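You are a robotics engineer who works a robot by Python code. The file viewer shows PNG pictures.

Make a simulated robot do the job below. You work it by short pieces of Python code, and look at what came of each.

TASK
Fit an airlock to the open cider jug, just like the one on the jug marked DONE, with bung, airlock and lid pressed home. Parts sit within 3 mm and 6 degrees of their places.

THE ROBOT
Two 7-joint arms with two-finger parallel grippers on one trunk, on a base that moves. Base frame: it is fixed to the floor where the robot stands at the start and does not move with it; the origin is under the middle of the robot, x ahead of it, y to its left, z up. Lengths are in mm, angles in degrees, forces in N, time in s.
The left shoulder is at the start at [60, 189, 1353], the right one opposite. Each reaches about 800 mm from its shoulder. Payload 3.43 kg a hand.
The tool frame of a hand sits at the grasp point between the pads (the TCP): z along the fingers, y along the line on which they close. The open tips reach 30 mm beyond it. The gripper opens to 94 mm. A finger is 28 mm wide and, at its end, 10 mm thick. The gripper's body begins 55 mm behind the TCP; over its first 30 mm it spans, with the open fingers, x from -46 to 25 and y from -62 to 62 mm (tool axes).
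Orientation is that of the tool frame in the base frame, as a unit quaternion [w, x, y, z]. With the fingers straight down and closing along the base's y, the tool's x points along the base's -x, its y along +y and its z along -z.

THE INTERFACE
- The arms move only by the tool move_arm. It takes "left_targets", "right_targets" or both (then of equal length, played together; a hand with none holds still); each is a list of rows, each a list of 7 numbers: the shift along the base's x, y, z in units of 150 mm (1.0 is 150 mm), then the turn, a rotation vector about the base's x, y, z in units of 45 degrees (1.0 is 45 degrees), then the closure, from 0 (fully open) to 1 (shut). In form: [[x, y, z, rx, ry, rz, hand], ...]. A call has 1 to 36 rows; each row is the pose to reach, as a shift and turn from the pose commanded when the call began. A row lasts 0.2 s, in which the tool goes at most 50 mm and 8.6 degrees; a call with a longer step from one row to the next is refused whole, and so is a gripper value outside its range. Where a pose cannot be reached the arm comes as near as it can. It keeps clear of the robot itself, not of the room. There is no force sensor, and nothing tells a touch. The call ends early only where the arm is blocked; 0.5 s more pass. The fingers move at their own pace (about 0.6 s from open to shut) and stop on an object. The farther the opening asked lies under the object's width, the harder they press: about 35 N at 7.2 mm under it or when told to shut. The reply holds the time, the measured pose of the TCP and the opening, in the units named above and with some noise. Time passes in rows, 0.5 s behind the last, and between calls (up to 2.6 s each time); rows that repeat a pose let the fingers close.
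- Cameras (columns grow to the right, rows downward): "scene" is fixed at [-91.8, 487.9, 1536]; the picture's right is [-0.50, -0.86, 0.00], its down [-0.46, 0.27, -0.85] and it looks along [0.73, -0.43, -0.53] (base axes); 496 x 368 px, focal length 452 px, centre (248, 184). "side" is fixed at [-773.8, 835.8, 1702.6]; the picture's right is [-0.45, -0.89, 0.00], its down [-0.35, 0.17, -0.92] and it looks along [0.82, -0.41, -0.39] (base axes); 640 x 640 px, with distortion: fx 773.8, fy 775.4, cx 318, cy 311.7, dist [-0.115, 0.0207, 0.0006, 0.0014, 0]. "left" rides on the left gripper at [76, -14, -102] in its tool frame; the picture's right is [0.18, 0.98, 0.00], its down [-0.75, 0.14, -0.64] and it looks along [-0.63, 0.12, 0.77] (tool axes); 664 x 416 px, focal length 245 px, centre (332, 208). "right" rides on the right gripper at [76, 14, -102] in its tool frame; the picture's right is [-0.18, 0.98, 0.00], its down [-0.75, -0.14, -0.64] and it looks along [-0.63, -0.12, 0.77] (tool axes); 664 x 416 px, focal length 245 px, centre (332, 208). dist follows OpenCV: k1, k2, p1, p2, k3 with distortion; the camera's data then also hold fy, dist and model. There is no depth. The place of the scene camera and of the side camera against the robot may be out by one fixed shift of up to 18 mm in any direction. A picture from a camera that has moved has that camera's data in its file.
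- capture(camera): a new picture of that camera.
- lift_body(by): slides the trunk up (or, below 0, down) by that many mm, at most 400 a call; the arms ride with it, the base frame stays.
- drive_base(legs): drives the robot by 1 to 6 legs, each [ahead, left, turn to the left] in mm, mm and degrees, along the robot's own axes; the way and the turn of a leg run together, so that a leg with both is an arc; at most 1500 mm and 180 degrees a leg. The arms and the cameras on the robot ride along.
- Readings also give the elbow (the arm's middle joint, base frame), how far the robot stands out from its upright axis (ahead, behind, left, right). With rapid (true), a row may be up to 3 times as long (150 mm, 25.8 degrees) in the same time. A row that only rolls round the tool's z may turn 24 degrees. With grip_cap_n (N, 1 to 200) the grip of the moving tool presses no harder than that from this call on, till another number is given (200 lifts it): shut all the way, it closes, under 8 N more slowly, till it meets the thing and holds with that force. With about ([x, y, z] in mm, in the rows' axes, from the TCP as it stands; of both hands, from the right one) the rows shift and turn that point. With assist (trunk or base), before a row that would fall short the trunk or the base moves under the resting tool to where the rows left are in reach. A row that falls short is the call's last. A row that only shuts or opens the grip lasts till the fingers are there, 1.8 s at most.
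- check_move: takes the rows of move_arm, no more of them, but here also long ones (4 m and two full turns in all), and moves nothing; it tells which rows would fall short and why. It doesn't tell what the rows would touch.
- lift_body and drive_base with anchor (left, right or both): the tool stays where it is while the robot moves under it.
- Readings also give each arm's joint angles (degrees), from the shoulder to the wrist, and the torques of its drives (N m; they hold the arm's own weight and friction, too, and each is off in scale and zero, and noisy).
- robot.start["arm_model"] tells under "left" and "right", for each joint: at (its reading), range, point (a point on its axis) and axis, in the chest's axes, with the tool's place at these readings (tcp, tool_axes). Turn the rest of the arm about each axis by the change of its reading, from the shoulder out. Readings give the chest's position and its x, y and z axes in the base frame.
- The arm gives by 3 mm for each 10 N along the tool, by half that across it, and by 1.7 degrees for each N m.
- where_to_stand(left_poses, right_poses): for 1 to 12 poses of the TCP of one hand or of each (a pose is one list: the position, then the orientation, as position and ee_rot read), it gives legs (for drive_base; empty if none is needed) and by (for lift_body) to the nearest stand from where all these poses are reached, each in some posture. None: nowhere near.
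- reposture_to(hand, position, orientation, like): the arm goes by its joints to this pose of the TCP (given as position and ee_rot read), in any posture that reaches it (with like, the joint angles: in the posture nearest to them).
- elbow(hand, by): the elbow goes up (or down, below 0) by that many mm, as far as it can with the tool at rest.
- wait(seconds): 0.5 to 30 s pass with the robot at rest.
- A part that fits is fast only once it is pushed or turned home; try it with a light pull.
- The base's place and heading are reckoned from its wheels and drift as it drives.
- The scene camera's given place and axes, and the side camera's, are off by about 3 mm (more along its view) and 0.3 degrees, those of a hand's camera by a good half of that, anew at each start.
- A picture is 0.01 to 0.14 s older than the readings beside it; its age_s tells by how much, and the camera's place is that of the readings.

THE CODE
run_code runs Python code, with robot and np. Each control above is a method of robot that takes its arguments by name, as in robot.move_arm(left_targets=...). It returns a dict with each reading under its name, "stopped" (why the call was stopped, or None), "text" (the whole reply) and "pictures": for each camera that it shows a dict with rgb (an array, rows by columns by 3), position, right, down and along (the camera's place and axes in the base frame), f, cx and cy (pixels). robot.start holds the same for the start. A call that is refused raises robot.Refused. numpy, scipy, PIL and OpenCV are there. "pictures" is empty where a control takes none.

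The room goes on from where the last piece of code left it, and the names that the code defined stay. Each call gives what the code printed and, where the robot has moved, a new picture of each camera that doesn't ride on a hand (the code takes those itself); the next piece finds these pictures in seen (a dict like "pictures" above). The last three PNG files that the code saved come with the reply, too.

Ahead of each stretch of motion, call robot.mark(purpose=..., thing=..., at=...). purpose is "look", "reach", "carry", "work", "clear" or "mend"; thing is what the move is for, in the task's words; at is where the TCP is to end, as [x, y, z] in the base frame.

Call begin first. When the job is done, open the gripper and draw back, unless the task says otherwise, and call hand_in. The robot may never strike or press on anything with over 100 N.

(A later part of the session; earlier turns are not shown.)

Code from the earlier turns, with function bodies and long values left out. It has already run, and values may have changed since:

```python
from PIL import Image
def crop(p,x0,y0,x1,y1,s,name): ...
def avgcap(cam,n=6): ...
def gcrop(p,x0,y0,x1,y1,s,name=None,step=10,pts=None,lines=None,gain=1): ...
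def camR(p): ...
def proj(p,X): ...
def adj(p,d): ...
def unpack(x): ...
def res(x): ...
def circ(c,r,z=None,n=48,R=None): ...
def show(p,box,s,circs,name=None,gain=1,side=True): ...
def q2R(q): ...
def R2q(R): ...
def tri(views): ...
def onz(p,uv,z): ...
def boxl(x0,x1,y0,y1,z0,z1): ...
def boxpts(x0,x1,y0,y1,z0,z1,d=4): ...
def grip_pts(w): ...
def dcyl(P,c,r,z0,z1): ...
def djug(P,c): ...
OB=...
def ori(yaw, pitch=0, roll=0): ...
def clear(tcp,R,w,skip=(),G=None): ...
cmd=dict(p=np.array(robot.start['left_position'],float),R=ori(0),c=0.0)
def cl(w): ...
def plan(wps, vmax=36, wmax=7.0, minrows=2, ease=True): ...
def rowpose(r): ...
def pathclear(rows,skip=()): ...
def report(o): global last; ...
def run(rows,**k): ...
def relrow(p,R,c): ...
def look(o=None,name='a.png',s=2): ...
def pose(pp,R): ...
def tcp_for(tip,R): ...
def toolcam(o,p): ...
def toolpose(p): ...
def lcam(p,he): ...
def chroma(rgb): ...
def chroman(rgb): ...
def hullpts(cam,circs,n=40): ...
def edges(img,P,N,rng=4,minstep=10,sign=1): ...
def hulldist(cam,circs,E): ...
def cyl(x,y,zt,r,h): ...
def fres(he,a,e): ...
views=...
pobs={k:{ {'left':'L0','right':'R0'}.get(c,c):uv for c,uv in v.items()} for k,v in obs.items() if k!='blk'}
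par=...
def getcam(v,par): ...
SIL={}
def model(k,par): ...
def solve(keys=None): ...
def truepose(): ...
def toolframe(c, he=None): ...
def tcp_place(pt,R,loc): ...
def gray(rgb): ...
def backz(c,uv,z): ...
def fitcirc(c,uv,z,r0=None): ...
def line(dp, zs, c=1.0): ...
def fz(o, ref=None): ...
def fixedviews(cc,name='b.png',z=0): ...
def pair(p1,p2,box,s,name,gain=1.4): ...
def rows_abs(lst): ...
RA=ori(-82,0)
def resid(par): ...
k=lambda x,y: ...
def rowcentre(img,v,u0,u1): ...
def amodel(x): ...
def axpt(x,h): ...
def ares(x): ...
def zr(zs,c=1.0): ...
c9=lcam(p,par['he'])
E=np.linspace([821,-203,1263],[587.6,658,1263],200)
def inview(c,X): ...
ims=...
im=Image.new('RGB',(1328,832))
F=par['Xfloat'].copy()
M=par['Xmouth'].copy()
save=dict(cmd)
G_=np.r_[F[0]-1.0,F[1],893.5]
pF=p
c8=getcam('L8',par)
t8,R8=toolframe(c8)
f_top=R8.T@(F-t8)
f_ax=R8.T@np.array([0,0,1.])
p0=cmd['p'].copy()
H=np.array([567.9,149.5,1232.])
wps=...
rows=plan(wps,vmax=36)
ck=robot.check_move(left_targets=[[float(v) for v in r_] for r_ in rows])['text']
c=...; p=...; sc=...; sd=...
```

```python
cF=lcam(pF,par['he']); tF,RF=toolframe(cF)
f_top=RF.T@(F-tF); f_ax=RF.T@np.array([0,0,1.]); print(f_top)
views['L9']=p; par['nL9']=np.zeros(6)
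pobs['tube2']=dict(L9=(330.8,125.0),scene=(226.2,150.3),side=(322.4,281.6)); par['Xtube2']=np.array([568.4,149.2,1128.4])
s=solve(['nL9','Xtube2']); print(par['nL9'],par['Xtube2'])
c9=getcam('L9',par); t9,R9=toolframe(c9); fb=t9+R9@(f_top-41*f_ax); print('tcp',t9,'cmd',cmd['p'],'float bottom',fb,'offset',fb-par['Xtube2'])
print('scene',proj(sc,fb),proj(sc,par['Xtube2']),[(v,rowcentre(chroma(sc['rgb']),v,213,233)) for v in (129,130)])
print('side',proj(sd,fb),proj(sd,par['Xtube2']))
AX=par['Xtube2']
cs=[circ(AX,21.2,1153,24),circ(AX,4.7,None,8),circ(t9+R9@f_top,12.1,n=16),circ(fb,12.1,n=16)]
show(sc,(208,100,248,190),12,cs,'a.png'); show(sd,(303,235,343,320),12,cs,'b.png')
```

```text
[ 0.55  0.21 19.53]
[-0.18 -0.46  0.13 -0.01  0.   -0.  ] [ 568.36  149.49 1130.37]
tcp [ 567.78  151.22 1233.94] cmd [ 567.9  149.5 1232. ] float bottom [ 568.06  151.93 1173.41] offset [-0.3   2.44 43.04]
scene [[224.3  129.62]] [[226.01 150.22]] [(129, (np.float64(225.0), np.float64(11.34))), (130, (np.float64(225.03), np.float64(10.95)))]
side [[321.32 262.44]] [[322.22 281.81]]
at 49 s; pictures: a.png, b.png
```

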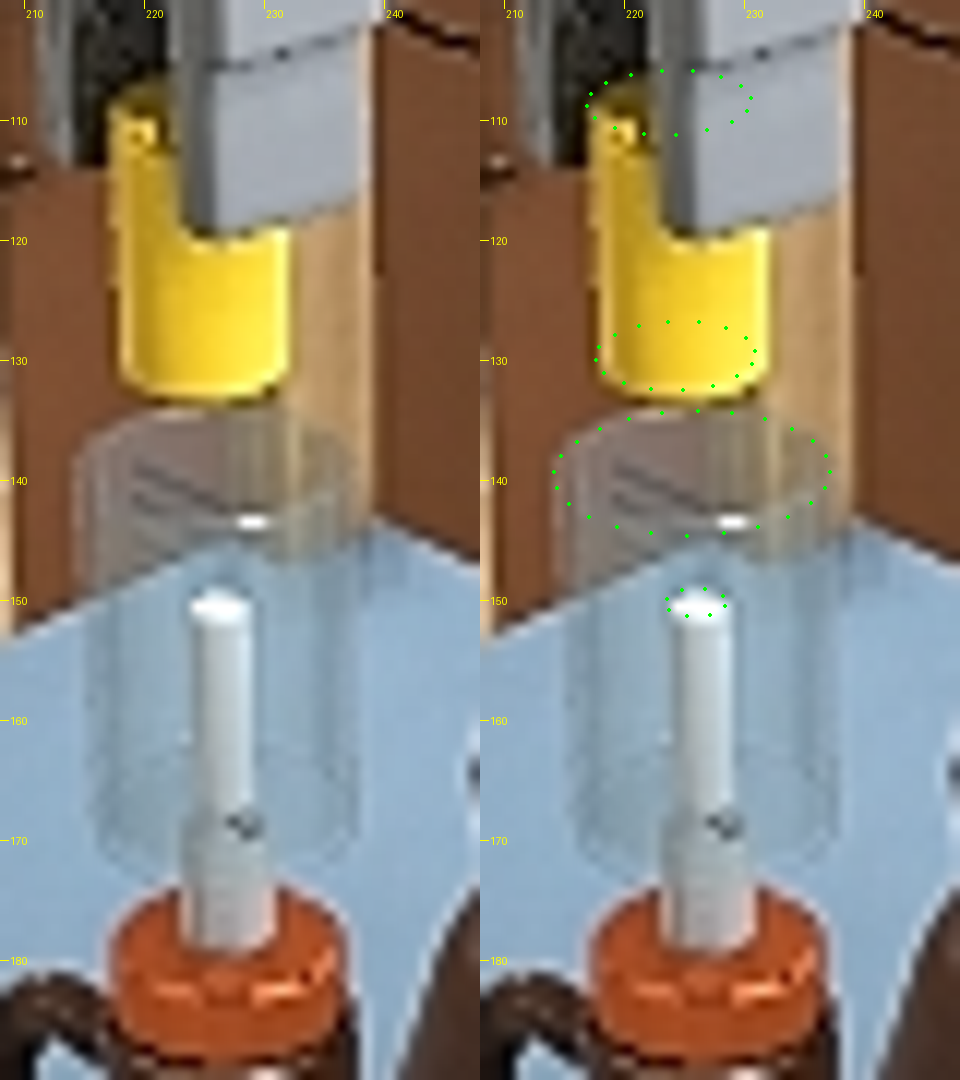

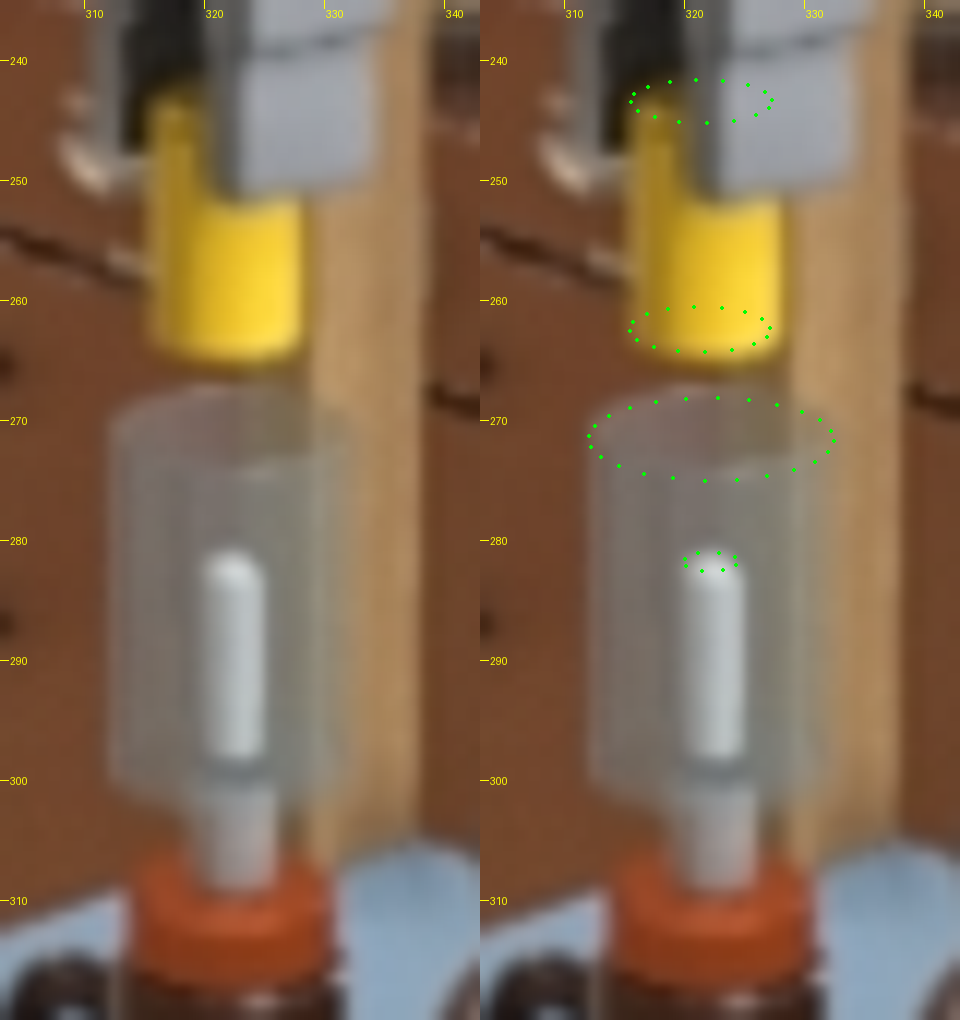

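```python
Pn=cmd['p']+[0.0,-0.4,0]; Rn=cmd['R']
o=run(zr([1226,1213,1202,1195,1190,1187,1185.6,1185.6]))
p=look(name=None); c=lcam(p,par['he']); print(toolpose(p)[0],toolpose(p)[0]-cmd['p'])
t,R=toolframe(c); fb=t+R@(f_top-41*f_ax); print(fb-AX)
cs=[circ(AX,21.2,1154),circ(AX,4.7,1092,12),circ(AX,18.6,1056.5),circ(fb,12.1)]
show(c,(285,85,380,215),7,cs,'a.png',gain=1.2)
sc,sd=fixedviews([],'b.png',z=10)
```

```text
t 50.4 stopped None pos [ 569.5  149.6 1186.2] err [1.6 0.5 0.6] rot err [ 0.09 -0.08  0.28] w 24.0
 joints [-5.5, 30.0, 15.6, 94.5, -0.1, 39.8, -76.1] tq [0.82, -12.66, -8.65, -2.4, 0.11, -0.21, 0.06] chest [91.5, 0.1, 1351.9] base [91.9, 1.7, 0.0]
[ 569.09  150.16 1185.92] [1.19 1.06 0.32]
[ 0.88  1.41 -4.98]
at 50 s; pictures: scene, side, a.png, b.png
```

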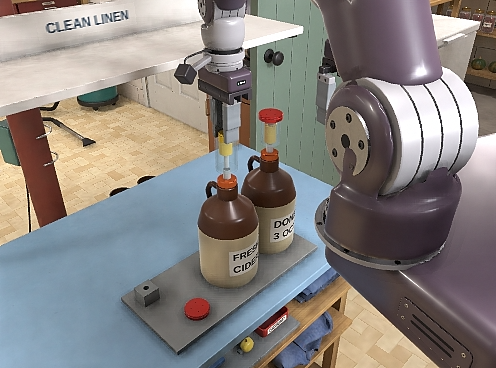

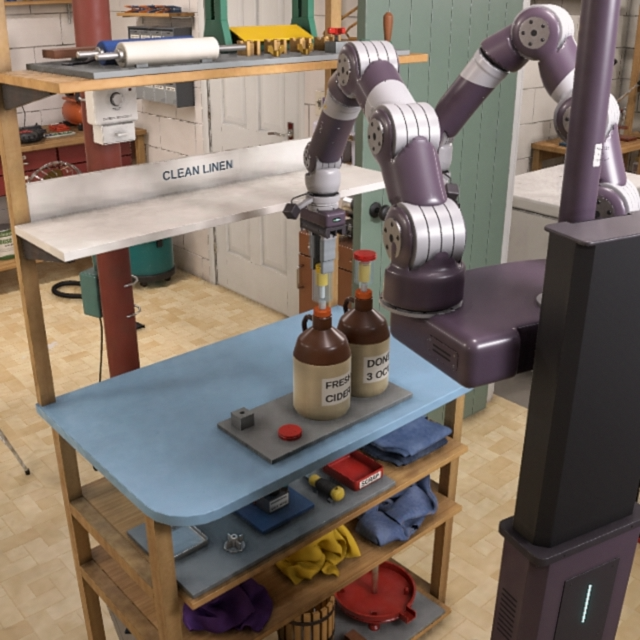

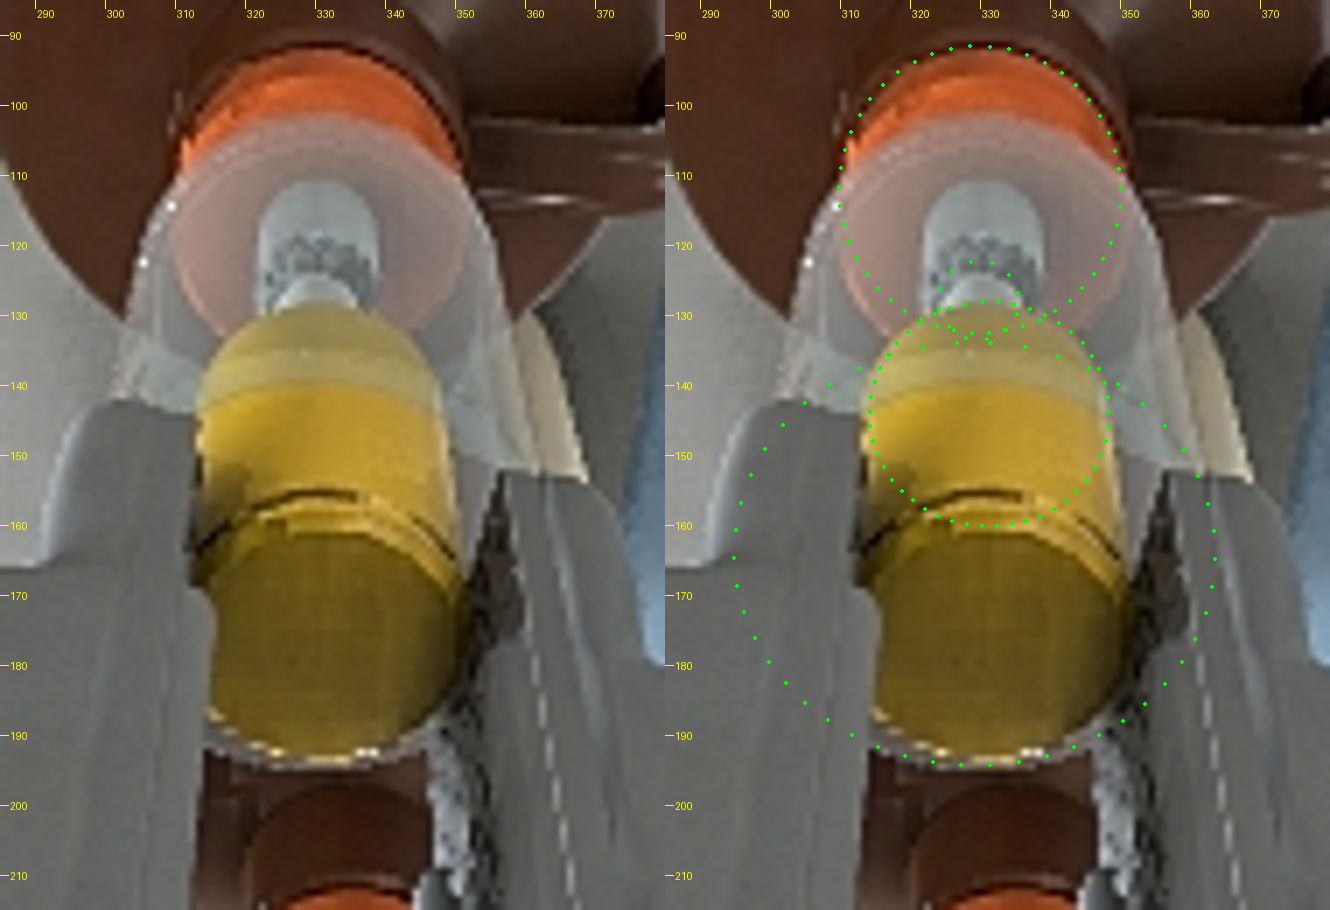

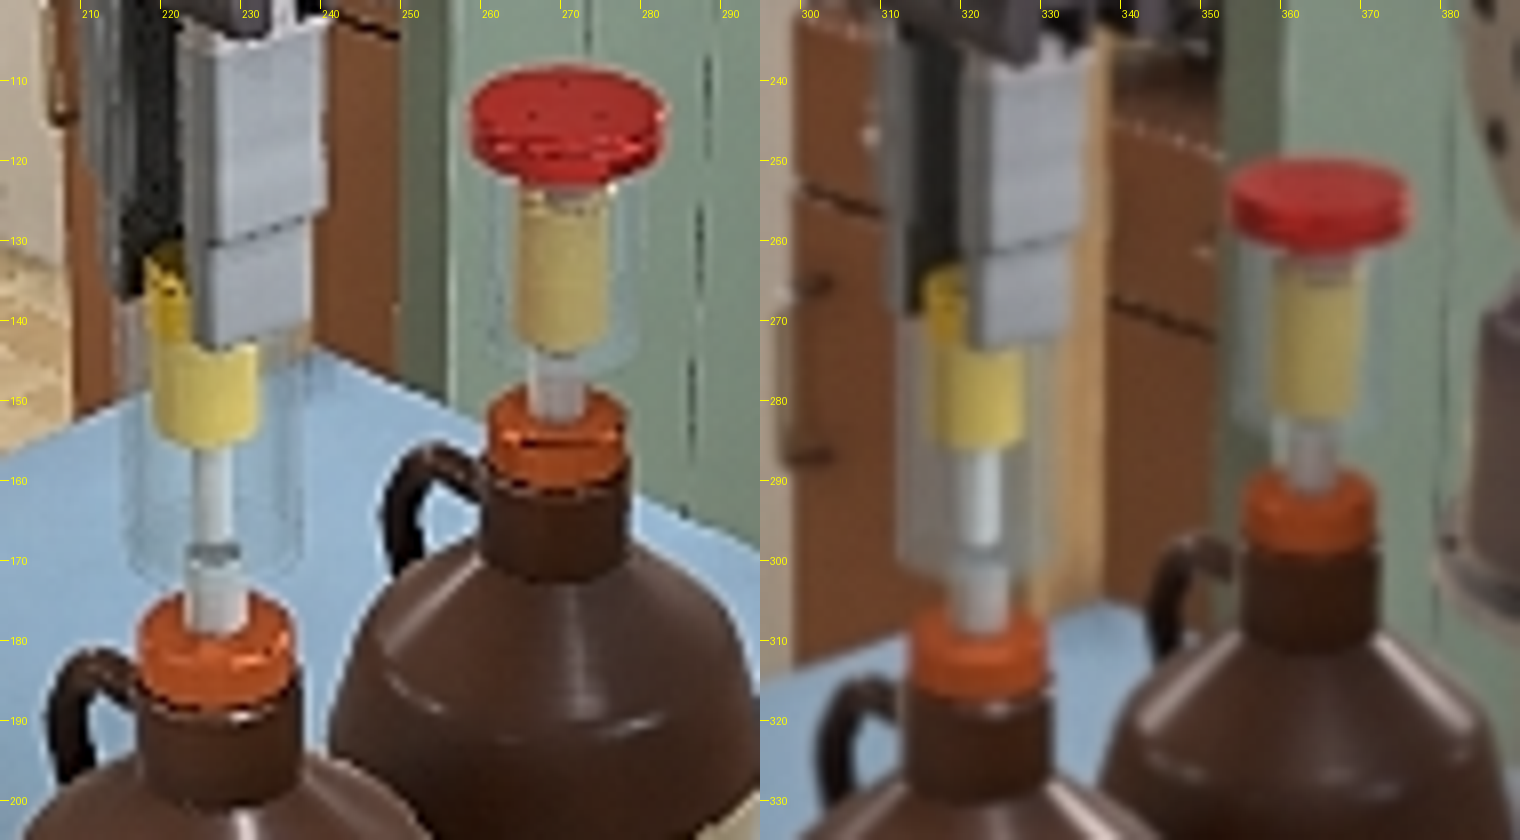

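```python
Pn=cmd['p']+[-0.4,-1.1,-0.4]
rows=rows_abs([(Pn,Rn,1),(Pn,Rn,1),(Pn,Rn,1),(Pn,Rn,cl(34))])
o=run(rows)
p=look(name=None); c=lcam(p,par['he']); print(toolpose(p)[0],toolpose(p)[0]-cmd['p'])
cs=[circ(AX,21.2,1154),circ(AX,12.1,1092),circ(AX,18.6,1056.5),circ(AX,12.1,1134)]
show(c,(285,85,380,215),7,cs,'a.png',gain=1.2)
sc,sd=fixedviews([],'b.png',z=10)
```

```text
t 51.5 stopped None pos [ 567.4  147.7 1186. ] err [-0.1 -0.3  0.8] rot err [0.16 0.01 0.19] w 34.0
 joints [-5.7, 30.0, 15.6, 94.5, -0.2, 39.8, -75.9] tq [1.13, -11.72, -8.71, -2.36, 0.19, 0.02, -0.05] chest [91.4, -0.2, 1351.9] base [91.9, 1.7, 0.0]
[ 567.32  148.59 1185.93] [-0.18  0.59  0.73]
at 52 s; pictures: scene, side, a.png, b.png
```

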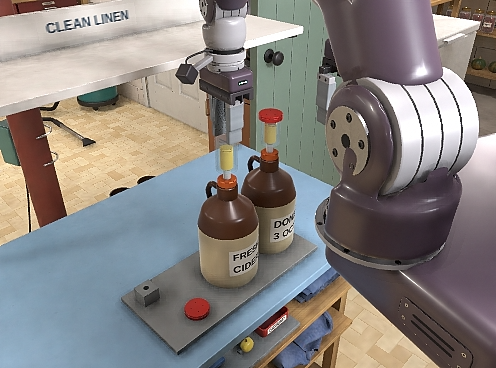

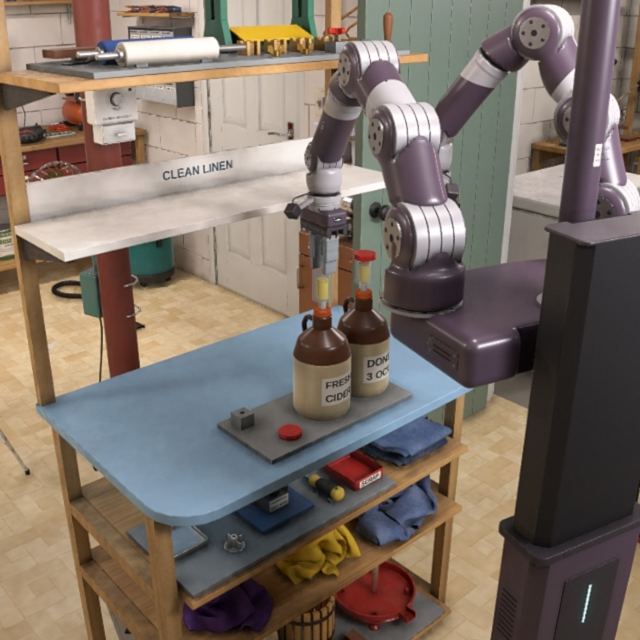

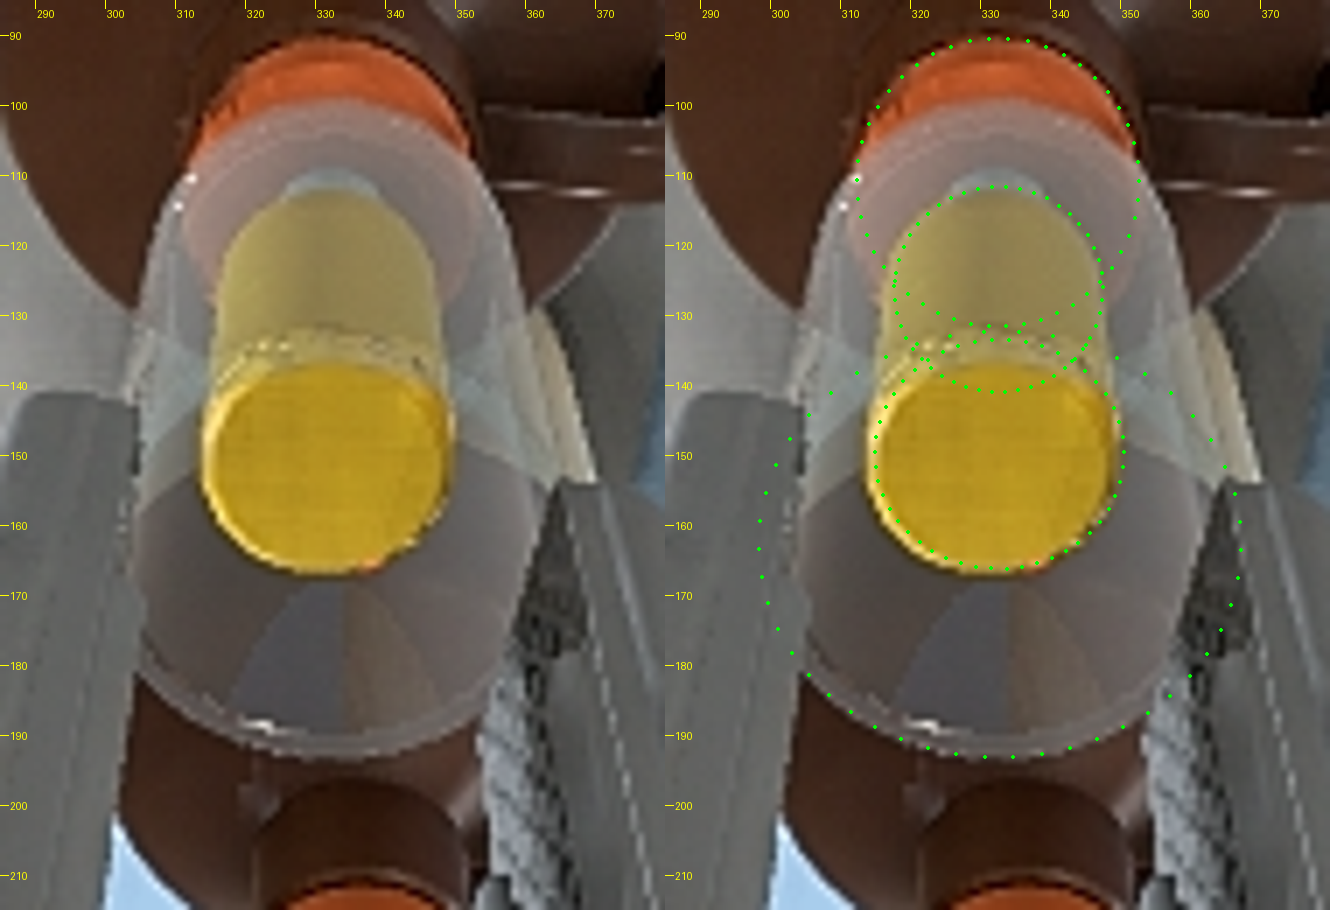

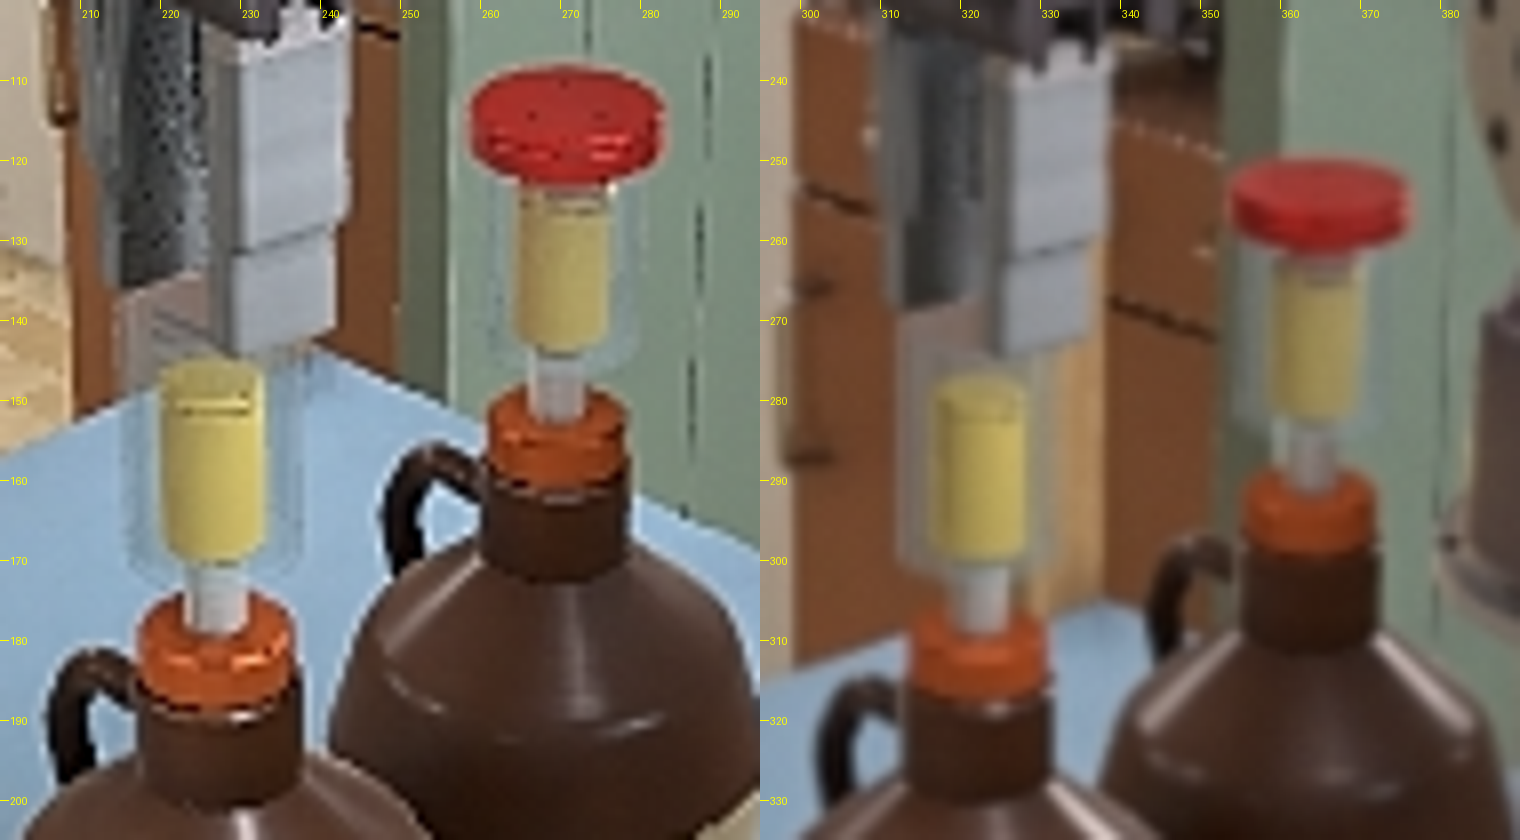

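```python
Ld=par['Xlid'].copy(); print(Ld)
p0=cmd['p'].copy(); G_=np.r_[Ld[0]-0.6,Ld[1]+0.3,863.6]
wps=[(p0+[-2,10,12],RA,cl(40)),(np.array([548,215,1180]),RA,cl(56)),(np.array([512,256,1080]),RA,cl(66)),(np.array([497,261.4,960]),RA,cl(66)),(np.r_[G_[:2],900],RA,cl(66)),(G_,RA,cl(66))]
OB.pop('float',None)
rows=plan(wps,vmax=34); print(len(rows))
for r_ in rows:
    pp,RR=rowpose(r_); print(pp.round(),clear(pp,RR,94*(1-r_[6]),('lid',))[:2])
robot.mark(purpose='reach',thing='lid',at=[495.6,261.1,863])
rows+=[rows[-1],rows[-1][:6]+[1.0]]
o=run(rows,grip_cap_n=200)
p=look(); c=lcam(p,par['he']); print(toolpose(p)[0],toolpose(p)[0]-cmd['p'])
show(c,(275,105,390,225),7,cyl(*Ld,24.7,10.5),'b.png',gain=1.3)
```

```text
[495.7  261.08 842.58]
14
[ 566.  154. 1195.] [(11.5, 'fing', 'air'), (96.5, 'body', 'air')]
[ 560.  181. 1194.] [(11.6, 'fing', 'air'), (95.2, 'body', 'air')]
[ 550.  211. 1183.] [(31.1, 'fing', 'air'), (84.3, 'body', 'air')]
[ 537.  231. 1160.] [(50.9, 'fing', 'air'), (64.6, 'body', 'air')]
[ 526.  244. 1132.] [(46.6, 'body', 'air'), (64.5, 'fing', 'air')]
[ 517.  253. 1101.] [(42.5, 'body', 'air'), (72.7, 'fing', 'jug')]
[ 510.  257. 1069.] [(47.4, 'body', 'air'), (63.2, 'fing', 'jug')]
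[ 505.  259. 1036.] [(50.3, 'body', 'air'), (52.2, 'fing', 'jug')]
[ 500.  261. 1003.] [(44.9, 'fing', 'jug'), (52.4, 'body', 'air')]
[498. 261. 970.] [(34.6, 'body', 'jug'), (45.5, 'fing', 'jug')]
[496. 261. 937.] [(20.7, 'body', 'jug'), (45.9, 'fing', 'jug')]
[495. 261. 904.] [(13.8, 'body', 'jug'), (41.7, 'wrist', 'jug')]
[495. 261. 875.] [(13.8, 'body', 'jug'), (32.6, 'wrist', 'jug')]
[495. 261. 864.] [(13.8, 'body', 'jug'), (28.8, 'wrist', 'jug')]
t 55.7 stopped None pos [493.6 262.3 863.4] err [-1.5   0.92 -0.2 ] rot err [ 0.   -0.    0.03] w 49.4
 joints [12.0, 71.3, 30.9, 74.6, -1.4, 3.1, -92.5] tq [1.33, -14.13, -6.75, -0.01, 0.02, 0.02, 0.03] chest [91.9, 0.5, 1351.8] base [91.9, 1.7, 0.0]
[493.7  262.43 863.3 ] [-1.39  1.05 -0.3 ]
at 56 s; pictures: scene, side, a.png, b.png
```

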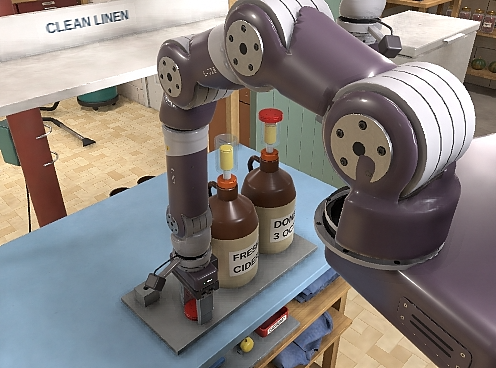

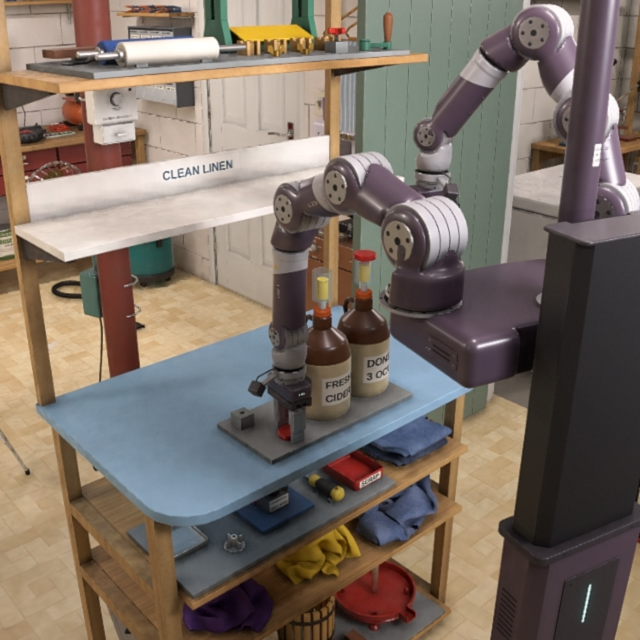

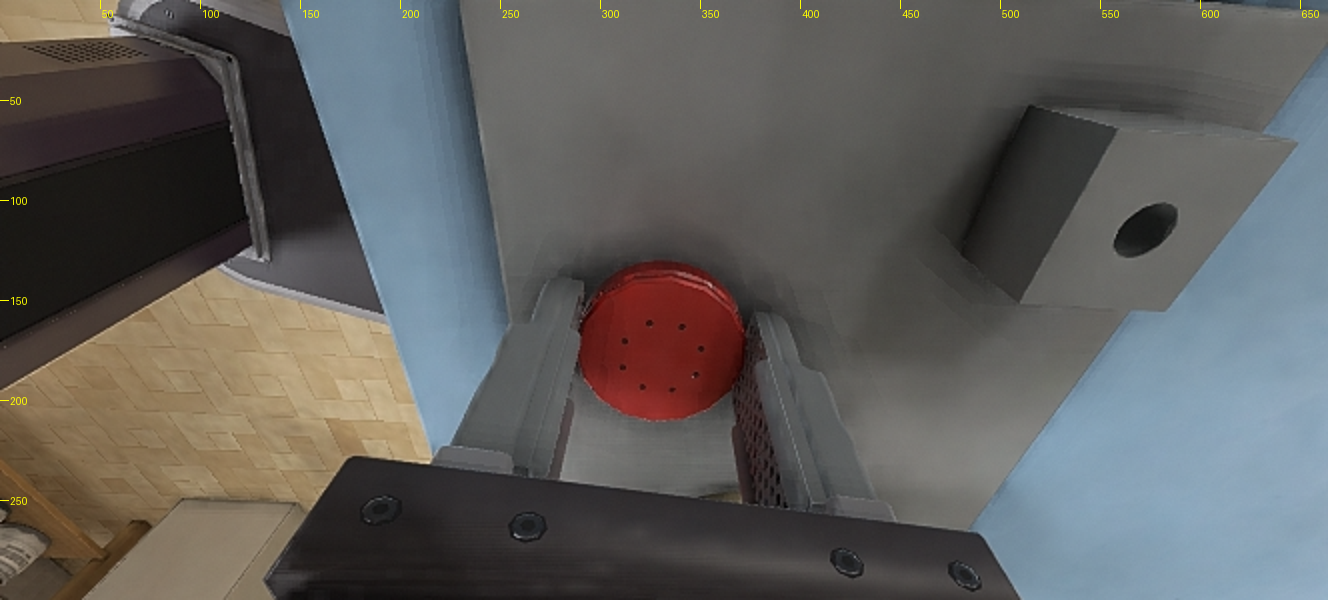

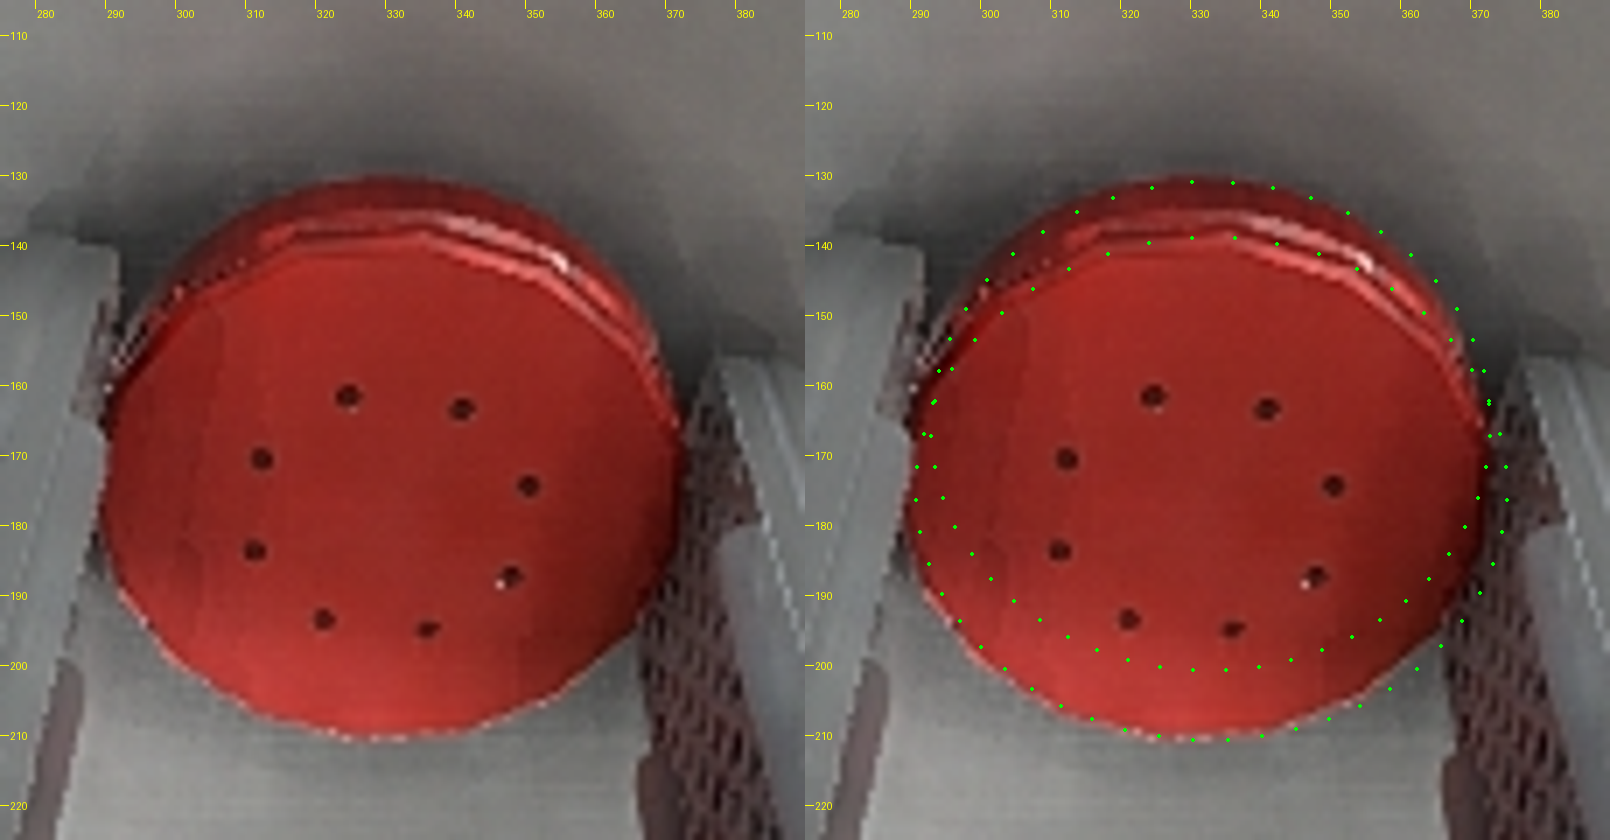

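```python
pL=p; cL=lcam(pL,par['he']); tL,RL=toolframe(cL)
holes=np.array([(324.6,161.6),(341,163.3),(350.4,174.4),(348,187.4),(336,194.9),(321.2,193.5),(311.3,183.7),(312.3,170.6)])
hc=fitcirc(cL,holes,Ld[2]); print(hc)
l_top=RL.T@(np.r_[hc[0][:2],Ld[2]]-tL); l_ax=RL.T@np.array([0,0,1.]); print(l_top,l_ax)
p0=cmd['p'].copy(); H=np.r_[(AX-RA@l_top)[:2]+[0,-0.5],1215]; print(H)
wps=[(p0+[0,1,50],RA,1),(np.array([503,258,1030]),RA,1),(np.array([522,238,1150]),RA,1),(np.array([548,190,1211]),RA,1),(H,RA,1)]
rows=plan(wps,vmax=36)
for r_ in rows:
    pp,RR=rowpose(r_); bb=pp+[0,0,-33]; print(pp.round(),clear(pp,RR,50,('lid',))[:2],OB['air'](circ(bb,25)).min().round(),djug(circ(bb,25),M).min().round())
ck=robot.check_move(left_targets=[[float(v) for v in r_] for r_ in rows])['text']; print(ck)
if 'every row' in ck:
    robot.mark(purpose='carry',thing='lid',at=[568,150,1179])
    o=run(rows+[rows[-1],rows[-1]])
    p=look(); c=lcam(p,par['he']); print(toolpose(p)[0],toolpose(p)[0]-cmd['p'])
    t,R=toolframe(c)
    cs=[circ(AX,21.2,1154),circ(AX,18.6,1056.5),circ(AX,12.1,1092),circ(t+R@l_top,24.7),circ(t+R@(l_top-11*l_ax),24.7)]
    show(c,(280,70,385,220),7,cs,'b.png',gain=1.2)
    sc,sd=fixedviews([],'c.png',z=10)
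```

```text
(array([494.4 , 260.38,  12.02]), np.float64(0.03804946628960148))
[-2.19  0.34 20.71] [ 0.  0. -1.]
[ 567.71  151.1  1215.  ]
[495. 262. 875.] [(14.2, 'body', 'jug'), (33.0, 'wrist', 'jug')] 230.0 48.0
[495. 262. 904.] [(14.7, 'body', 'jug'), (42.7, 'wrist', 'jug')] 204.0 48.0
[496. 262. 938.] [(21.7, 'body', 'jug'), (47.6, 'fing', 'jug')] 174.0 48.0
[498. 261. 972.] [(35.5, 'body', 'jug'), (46.0, 'fing', 'jug')] 145.0 46.0
[ 501.  259. 1005.] [(44.9, 'fing', 'jug'), (51.2, 'body', 'air')] 117.0 43.0
[ 504.  257. 1039.] [(48.8, 'body', 'air'), (52.2, 'fing', 'jug')] 94.0 49.0
[ 508.  254. 1072.] [(44.9, 'body', 'air'), (63.6, 'fing', 'jug')] 76.0 60.0
[ 513.  249. 1105.] [(39.6, 'body', 'air'), (71.1, 'fing', 'air')] 68.0 70.0
[ 519.  242. 1137.] [(49.8, 'body', 'air'), (63.1, 'fing', 'air')] 58.0 76.0
[ 527.  230. 1168.] [(50.8, 'fing', 'air'), (72.2, 'body', 'air')] 45.0 91.0
[ 536.  213. 1195.] [(34.0, 'fing', 'air'), (96.6, 'body', 'air')] 26.0 109.0
[ 550.  187. 1212.] [(29.0, 'fing', 'air'), (106.0, 'body', 'shelf')] 25.0 123.0
[ 562.  162. 1215.] [(31.2, 'fing', 'air'), (100.2, 'body', 'shelf')] 28.0 126.0
[ 568.  151. 1215.] [(31.7, 'fing', 'air'), (97.9, 'body', 'shelf')] 29.0 126.0
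every row is in reach
t 59.1 stopped None pos [ 568.5  149.9 1217.1] err [ 0.79 -1.2   2.1 ] rot err [ 0.01 -0.16  0.03] w 49.4
 joints [-5.4, 26.2, 15.8, 93.3, -0.1, 44.6, -76.4] tq [1.33, -12.61, -9.45, -3.06, 0.08, 0.08, -0.04] chest [91.4, 0.1, 1351.8] base [91.9, 1.7, 0.0]
[ 568.39  151.3  1216.52] [0.68 0.2  1.52]
at 59 s; pictures: scene, side, a.png, b.png, c.png
```

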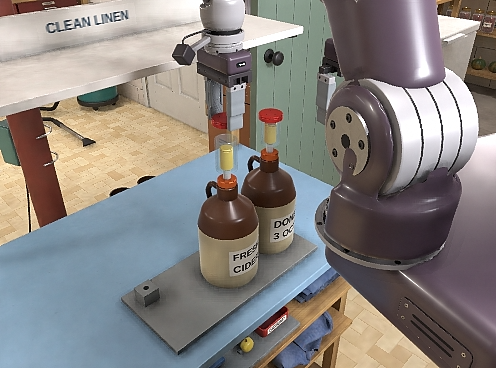

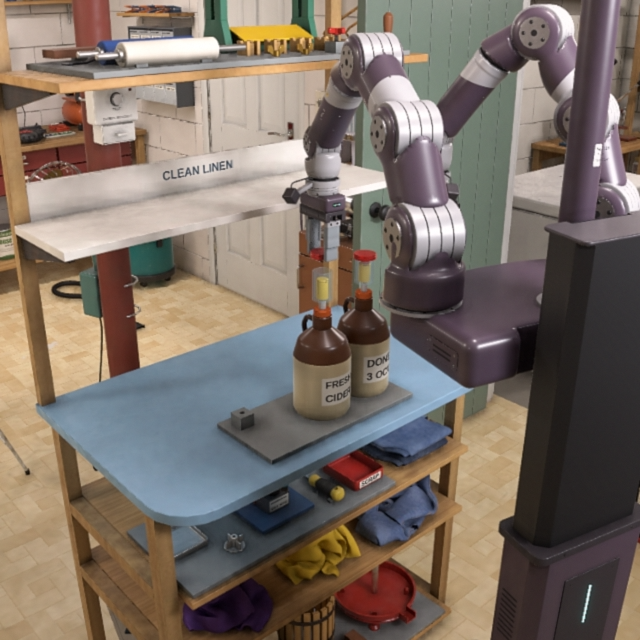

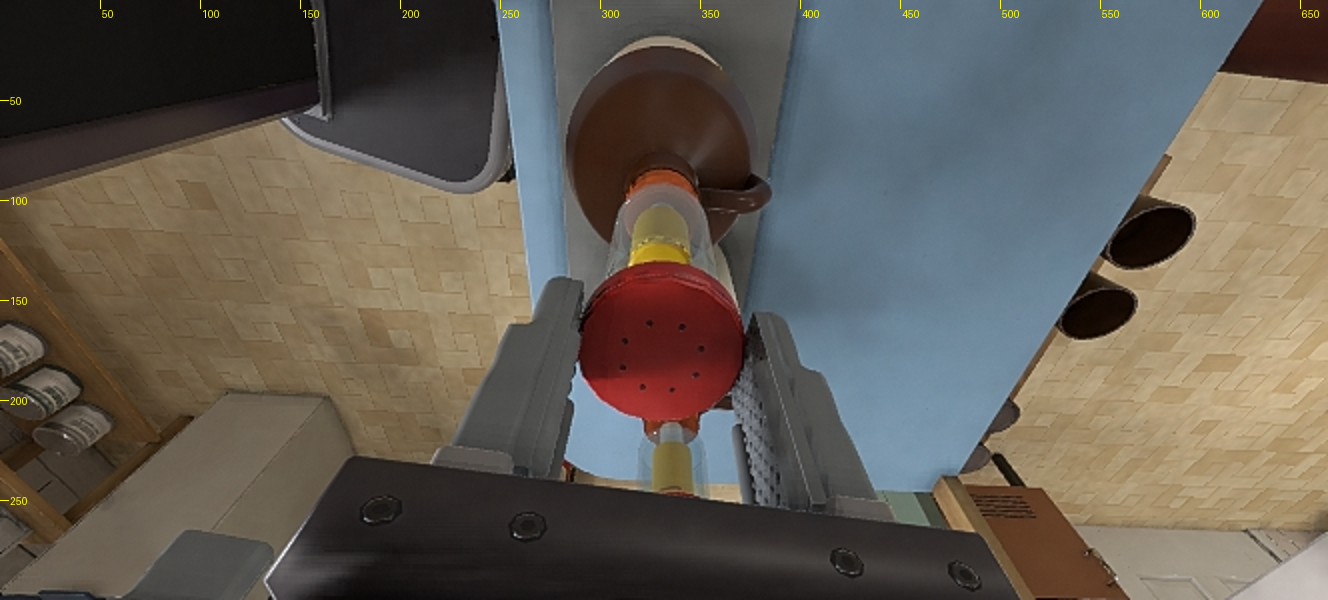

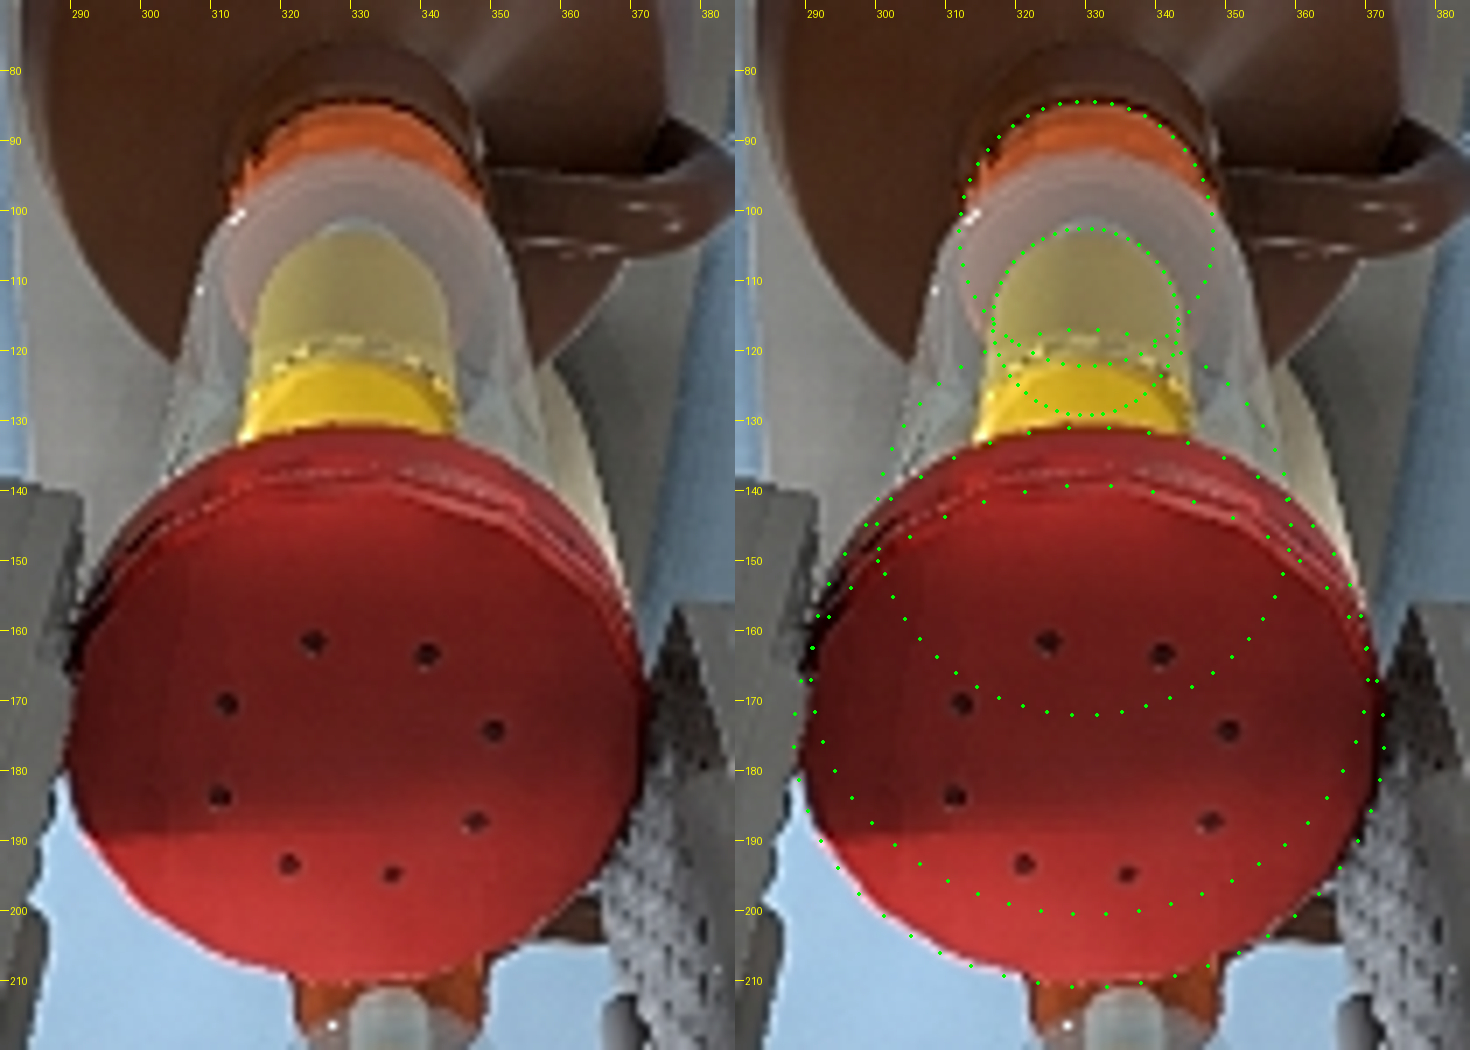

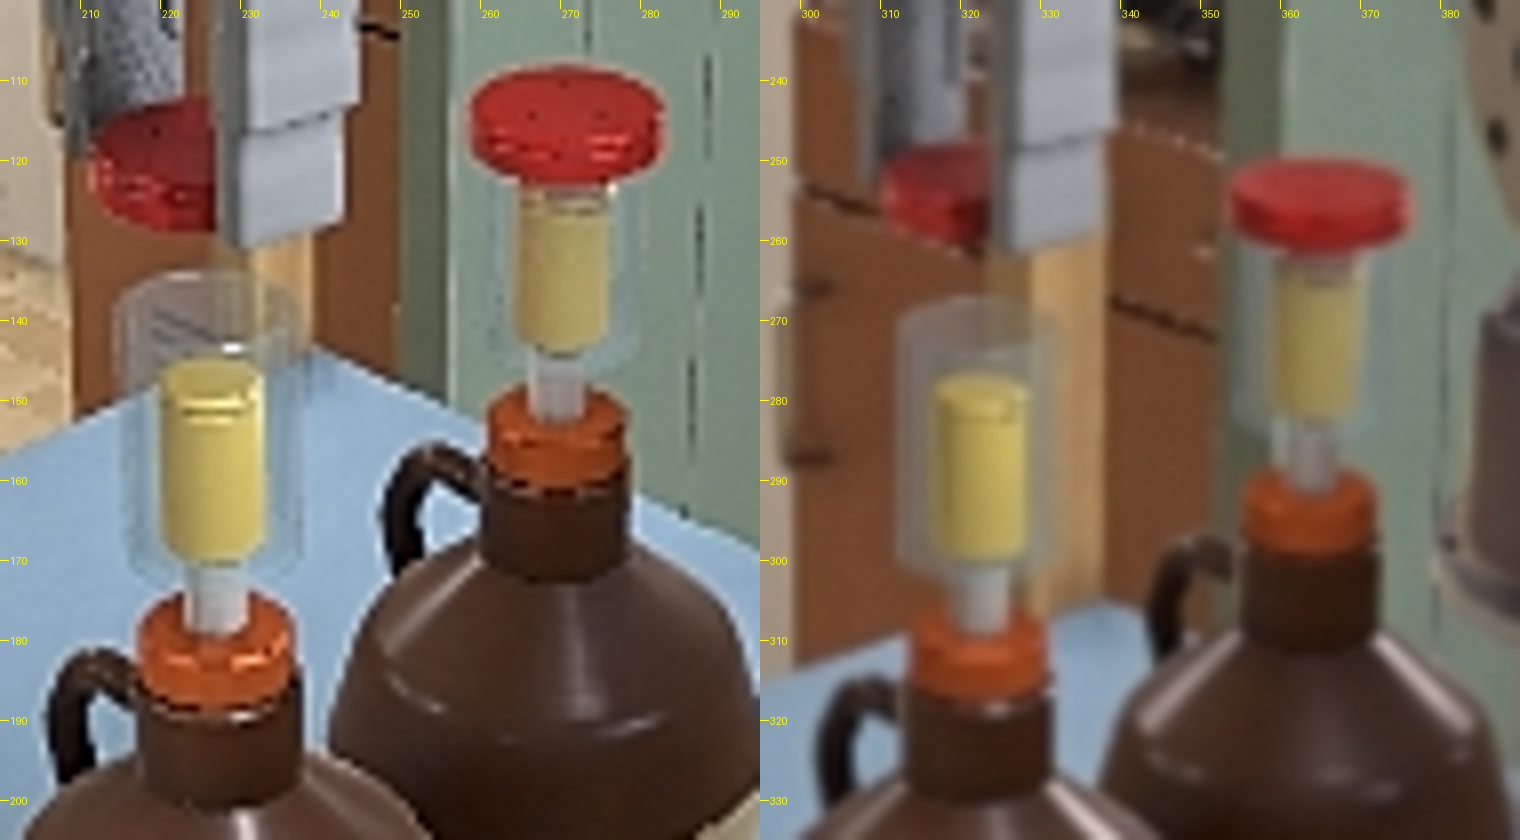

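```python
Pn=cmd['p']+[-0.6,0.0,0]; Rn=cmd['R']
o=run(zr([1210,1200,1193,1189.5,1188.5,1188.5]))
p=look(name=None); c=lcam(p,par['he']); print(toolpose(p)[0],toolpose(p)[0]-cmd['p'])
t,R=toolframe(c); print(t+R@l_top-AX)
cs=[circ(AX,21.2,1154),circ(AX,18.6,1056.5),circ(AX,21.2,1089),circ(AX,12.1,1092),circ(t+R@(l_top-11*l_ax),24.7)]
show(c,(280,70,385,175),7,cs,'a.png',gain=1.2)
sc,sd=fixedviews([],'b.png',z=10)
cs=[circ(AX,21.2,1154,24),circ(t+R@l_top,24.7,n=24),circ(t+R@(l_top-11*l_ax),24.7,n=24)]
show(sc,(205,115,248,180),12,cs,'c.png')
```

```text
t 60.3 stopped None pos [ 567.1  149.8 1188. ] err [-0.01 -1.3  -0.5 ] rot err [ 0.   -0.    0.03] w 49.4
 joints [-5.4, 28.4, 17.8, 93.5, -0.2, 40.2, -76.4] tq [1.05, -13.45, -9.41, -2.79, 0.05, 0.03, 0.0] chest [91.8, -0.1, 1351.8] base [91.9, 1.7, 0.0]
[ 567.43  150.82 1188.24] [ 0.32 -0.29 -0.26]
[-0.28 -0.74 37.15]
at 60 s; pictures: scene, side, a.png, b.png, c.png
```

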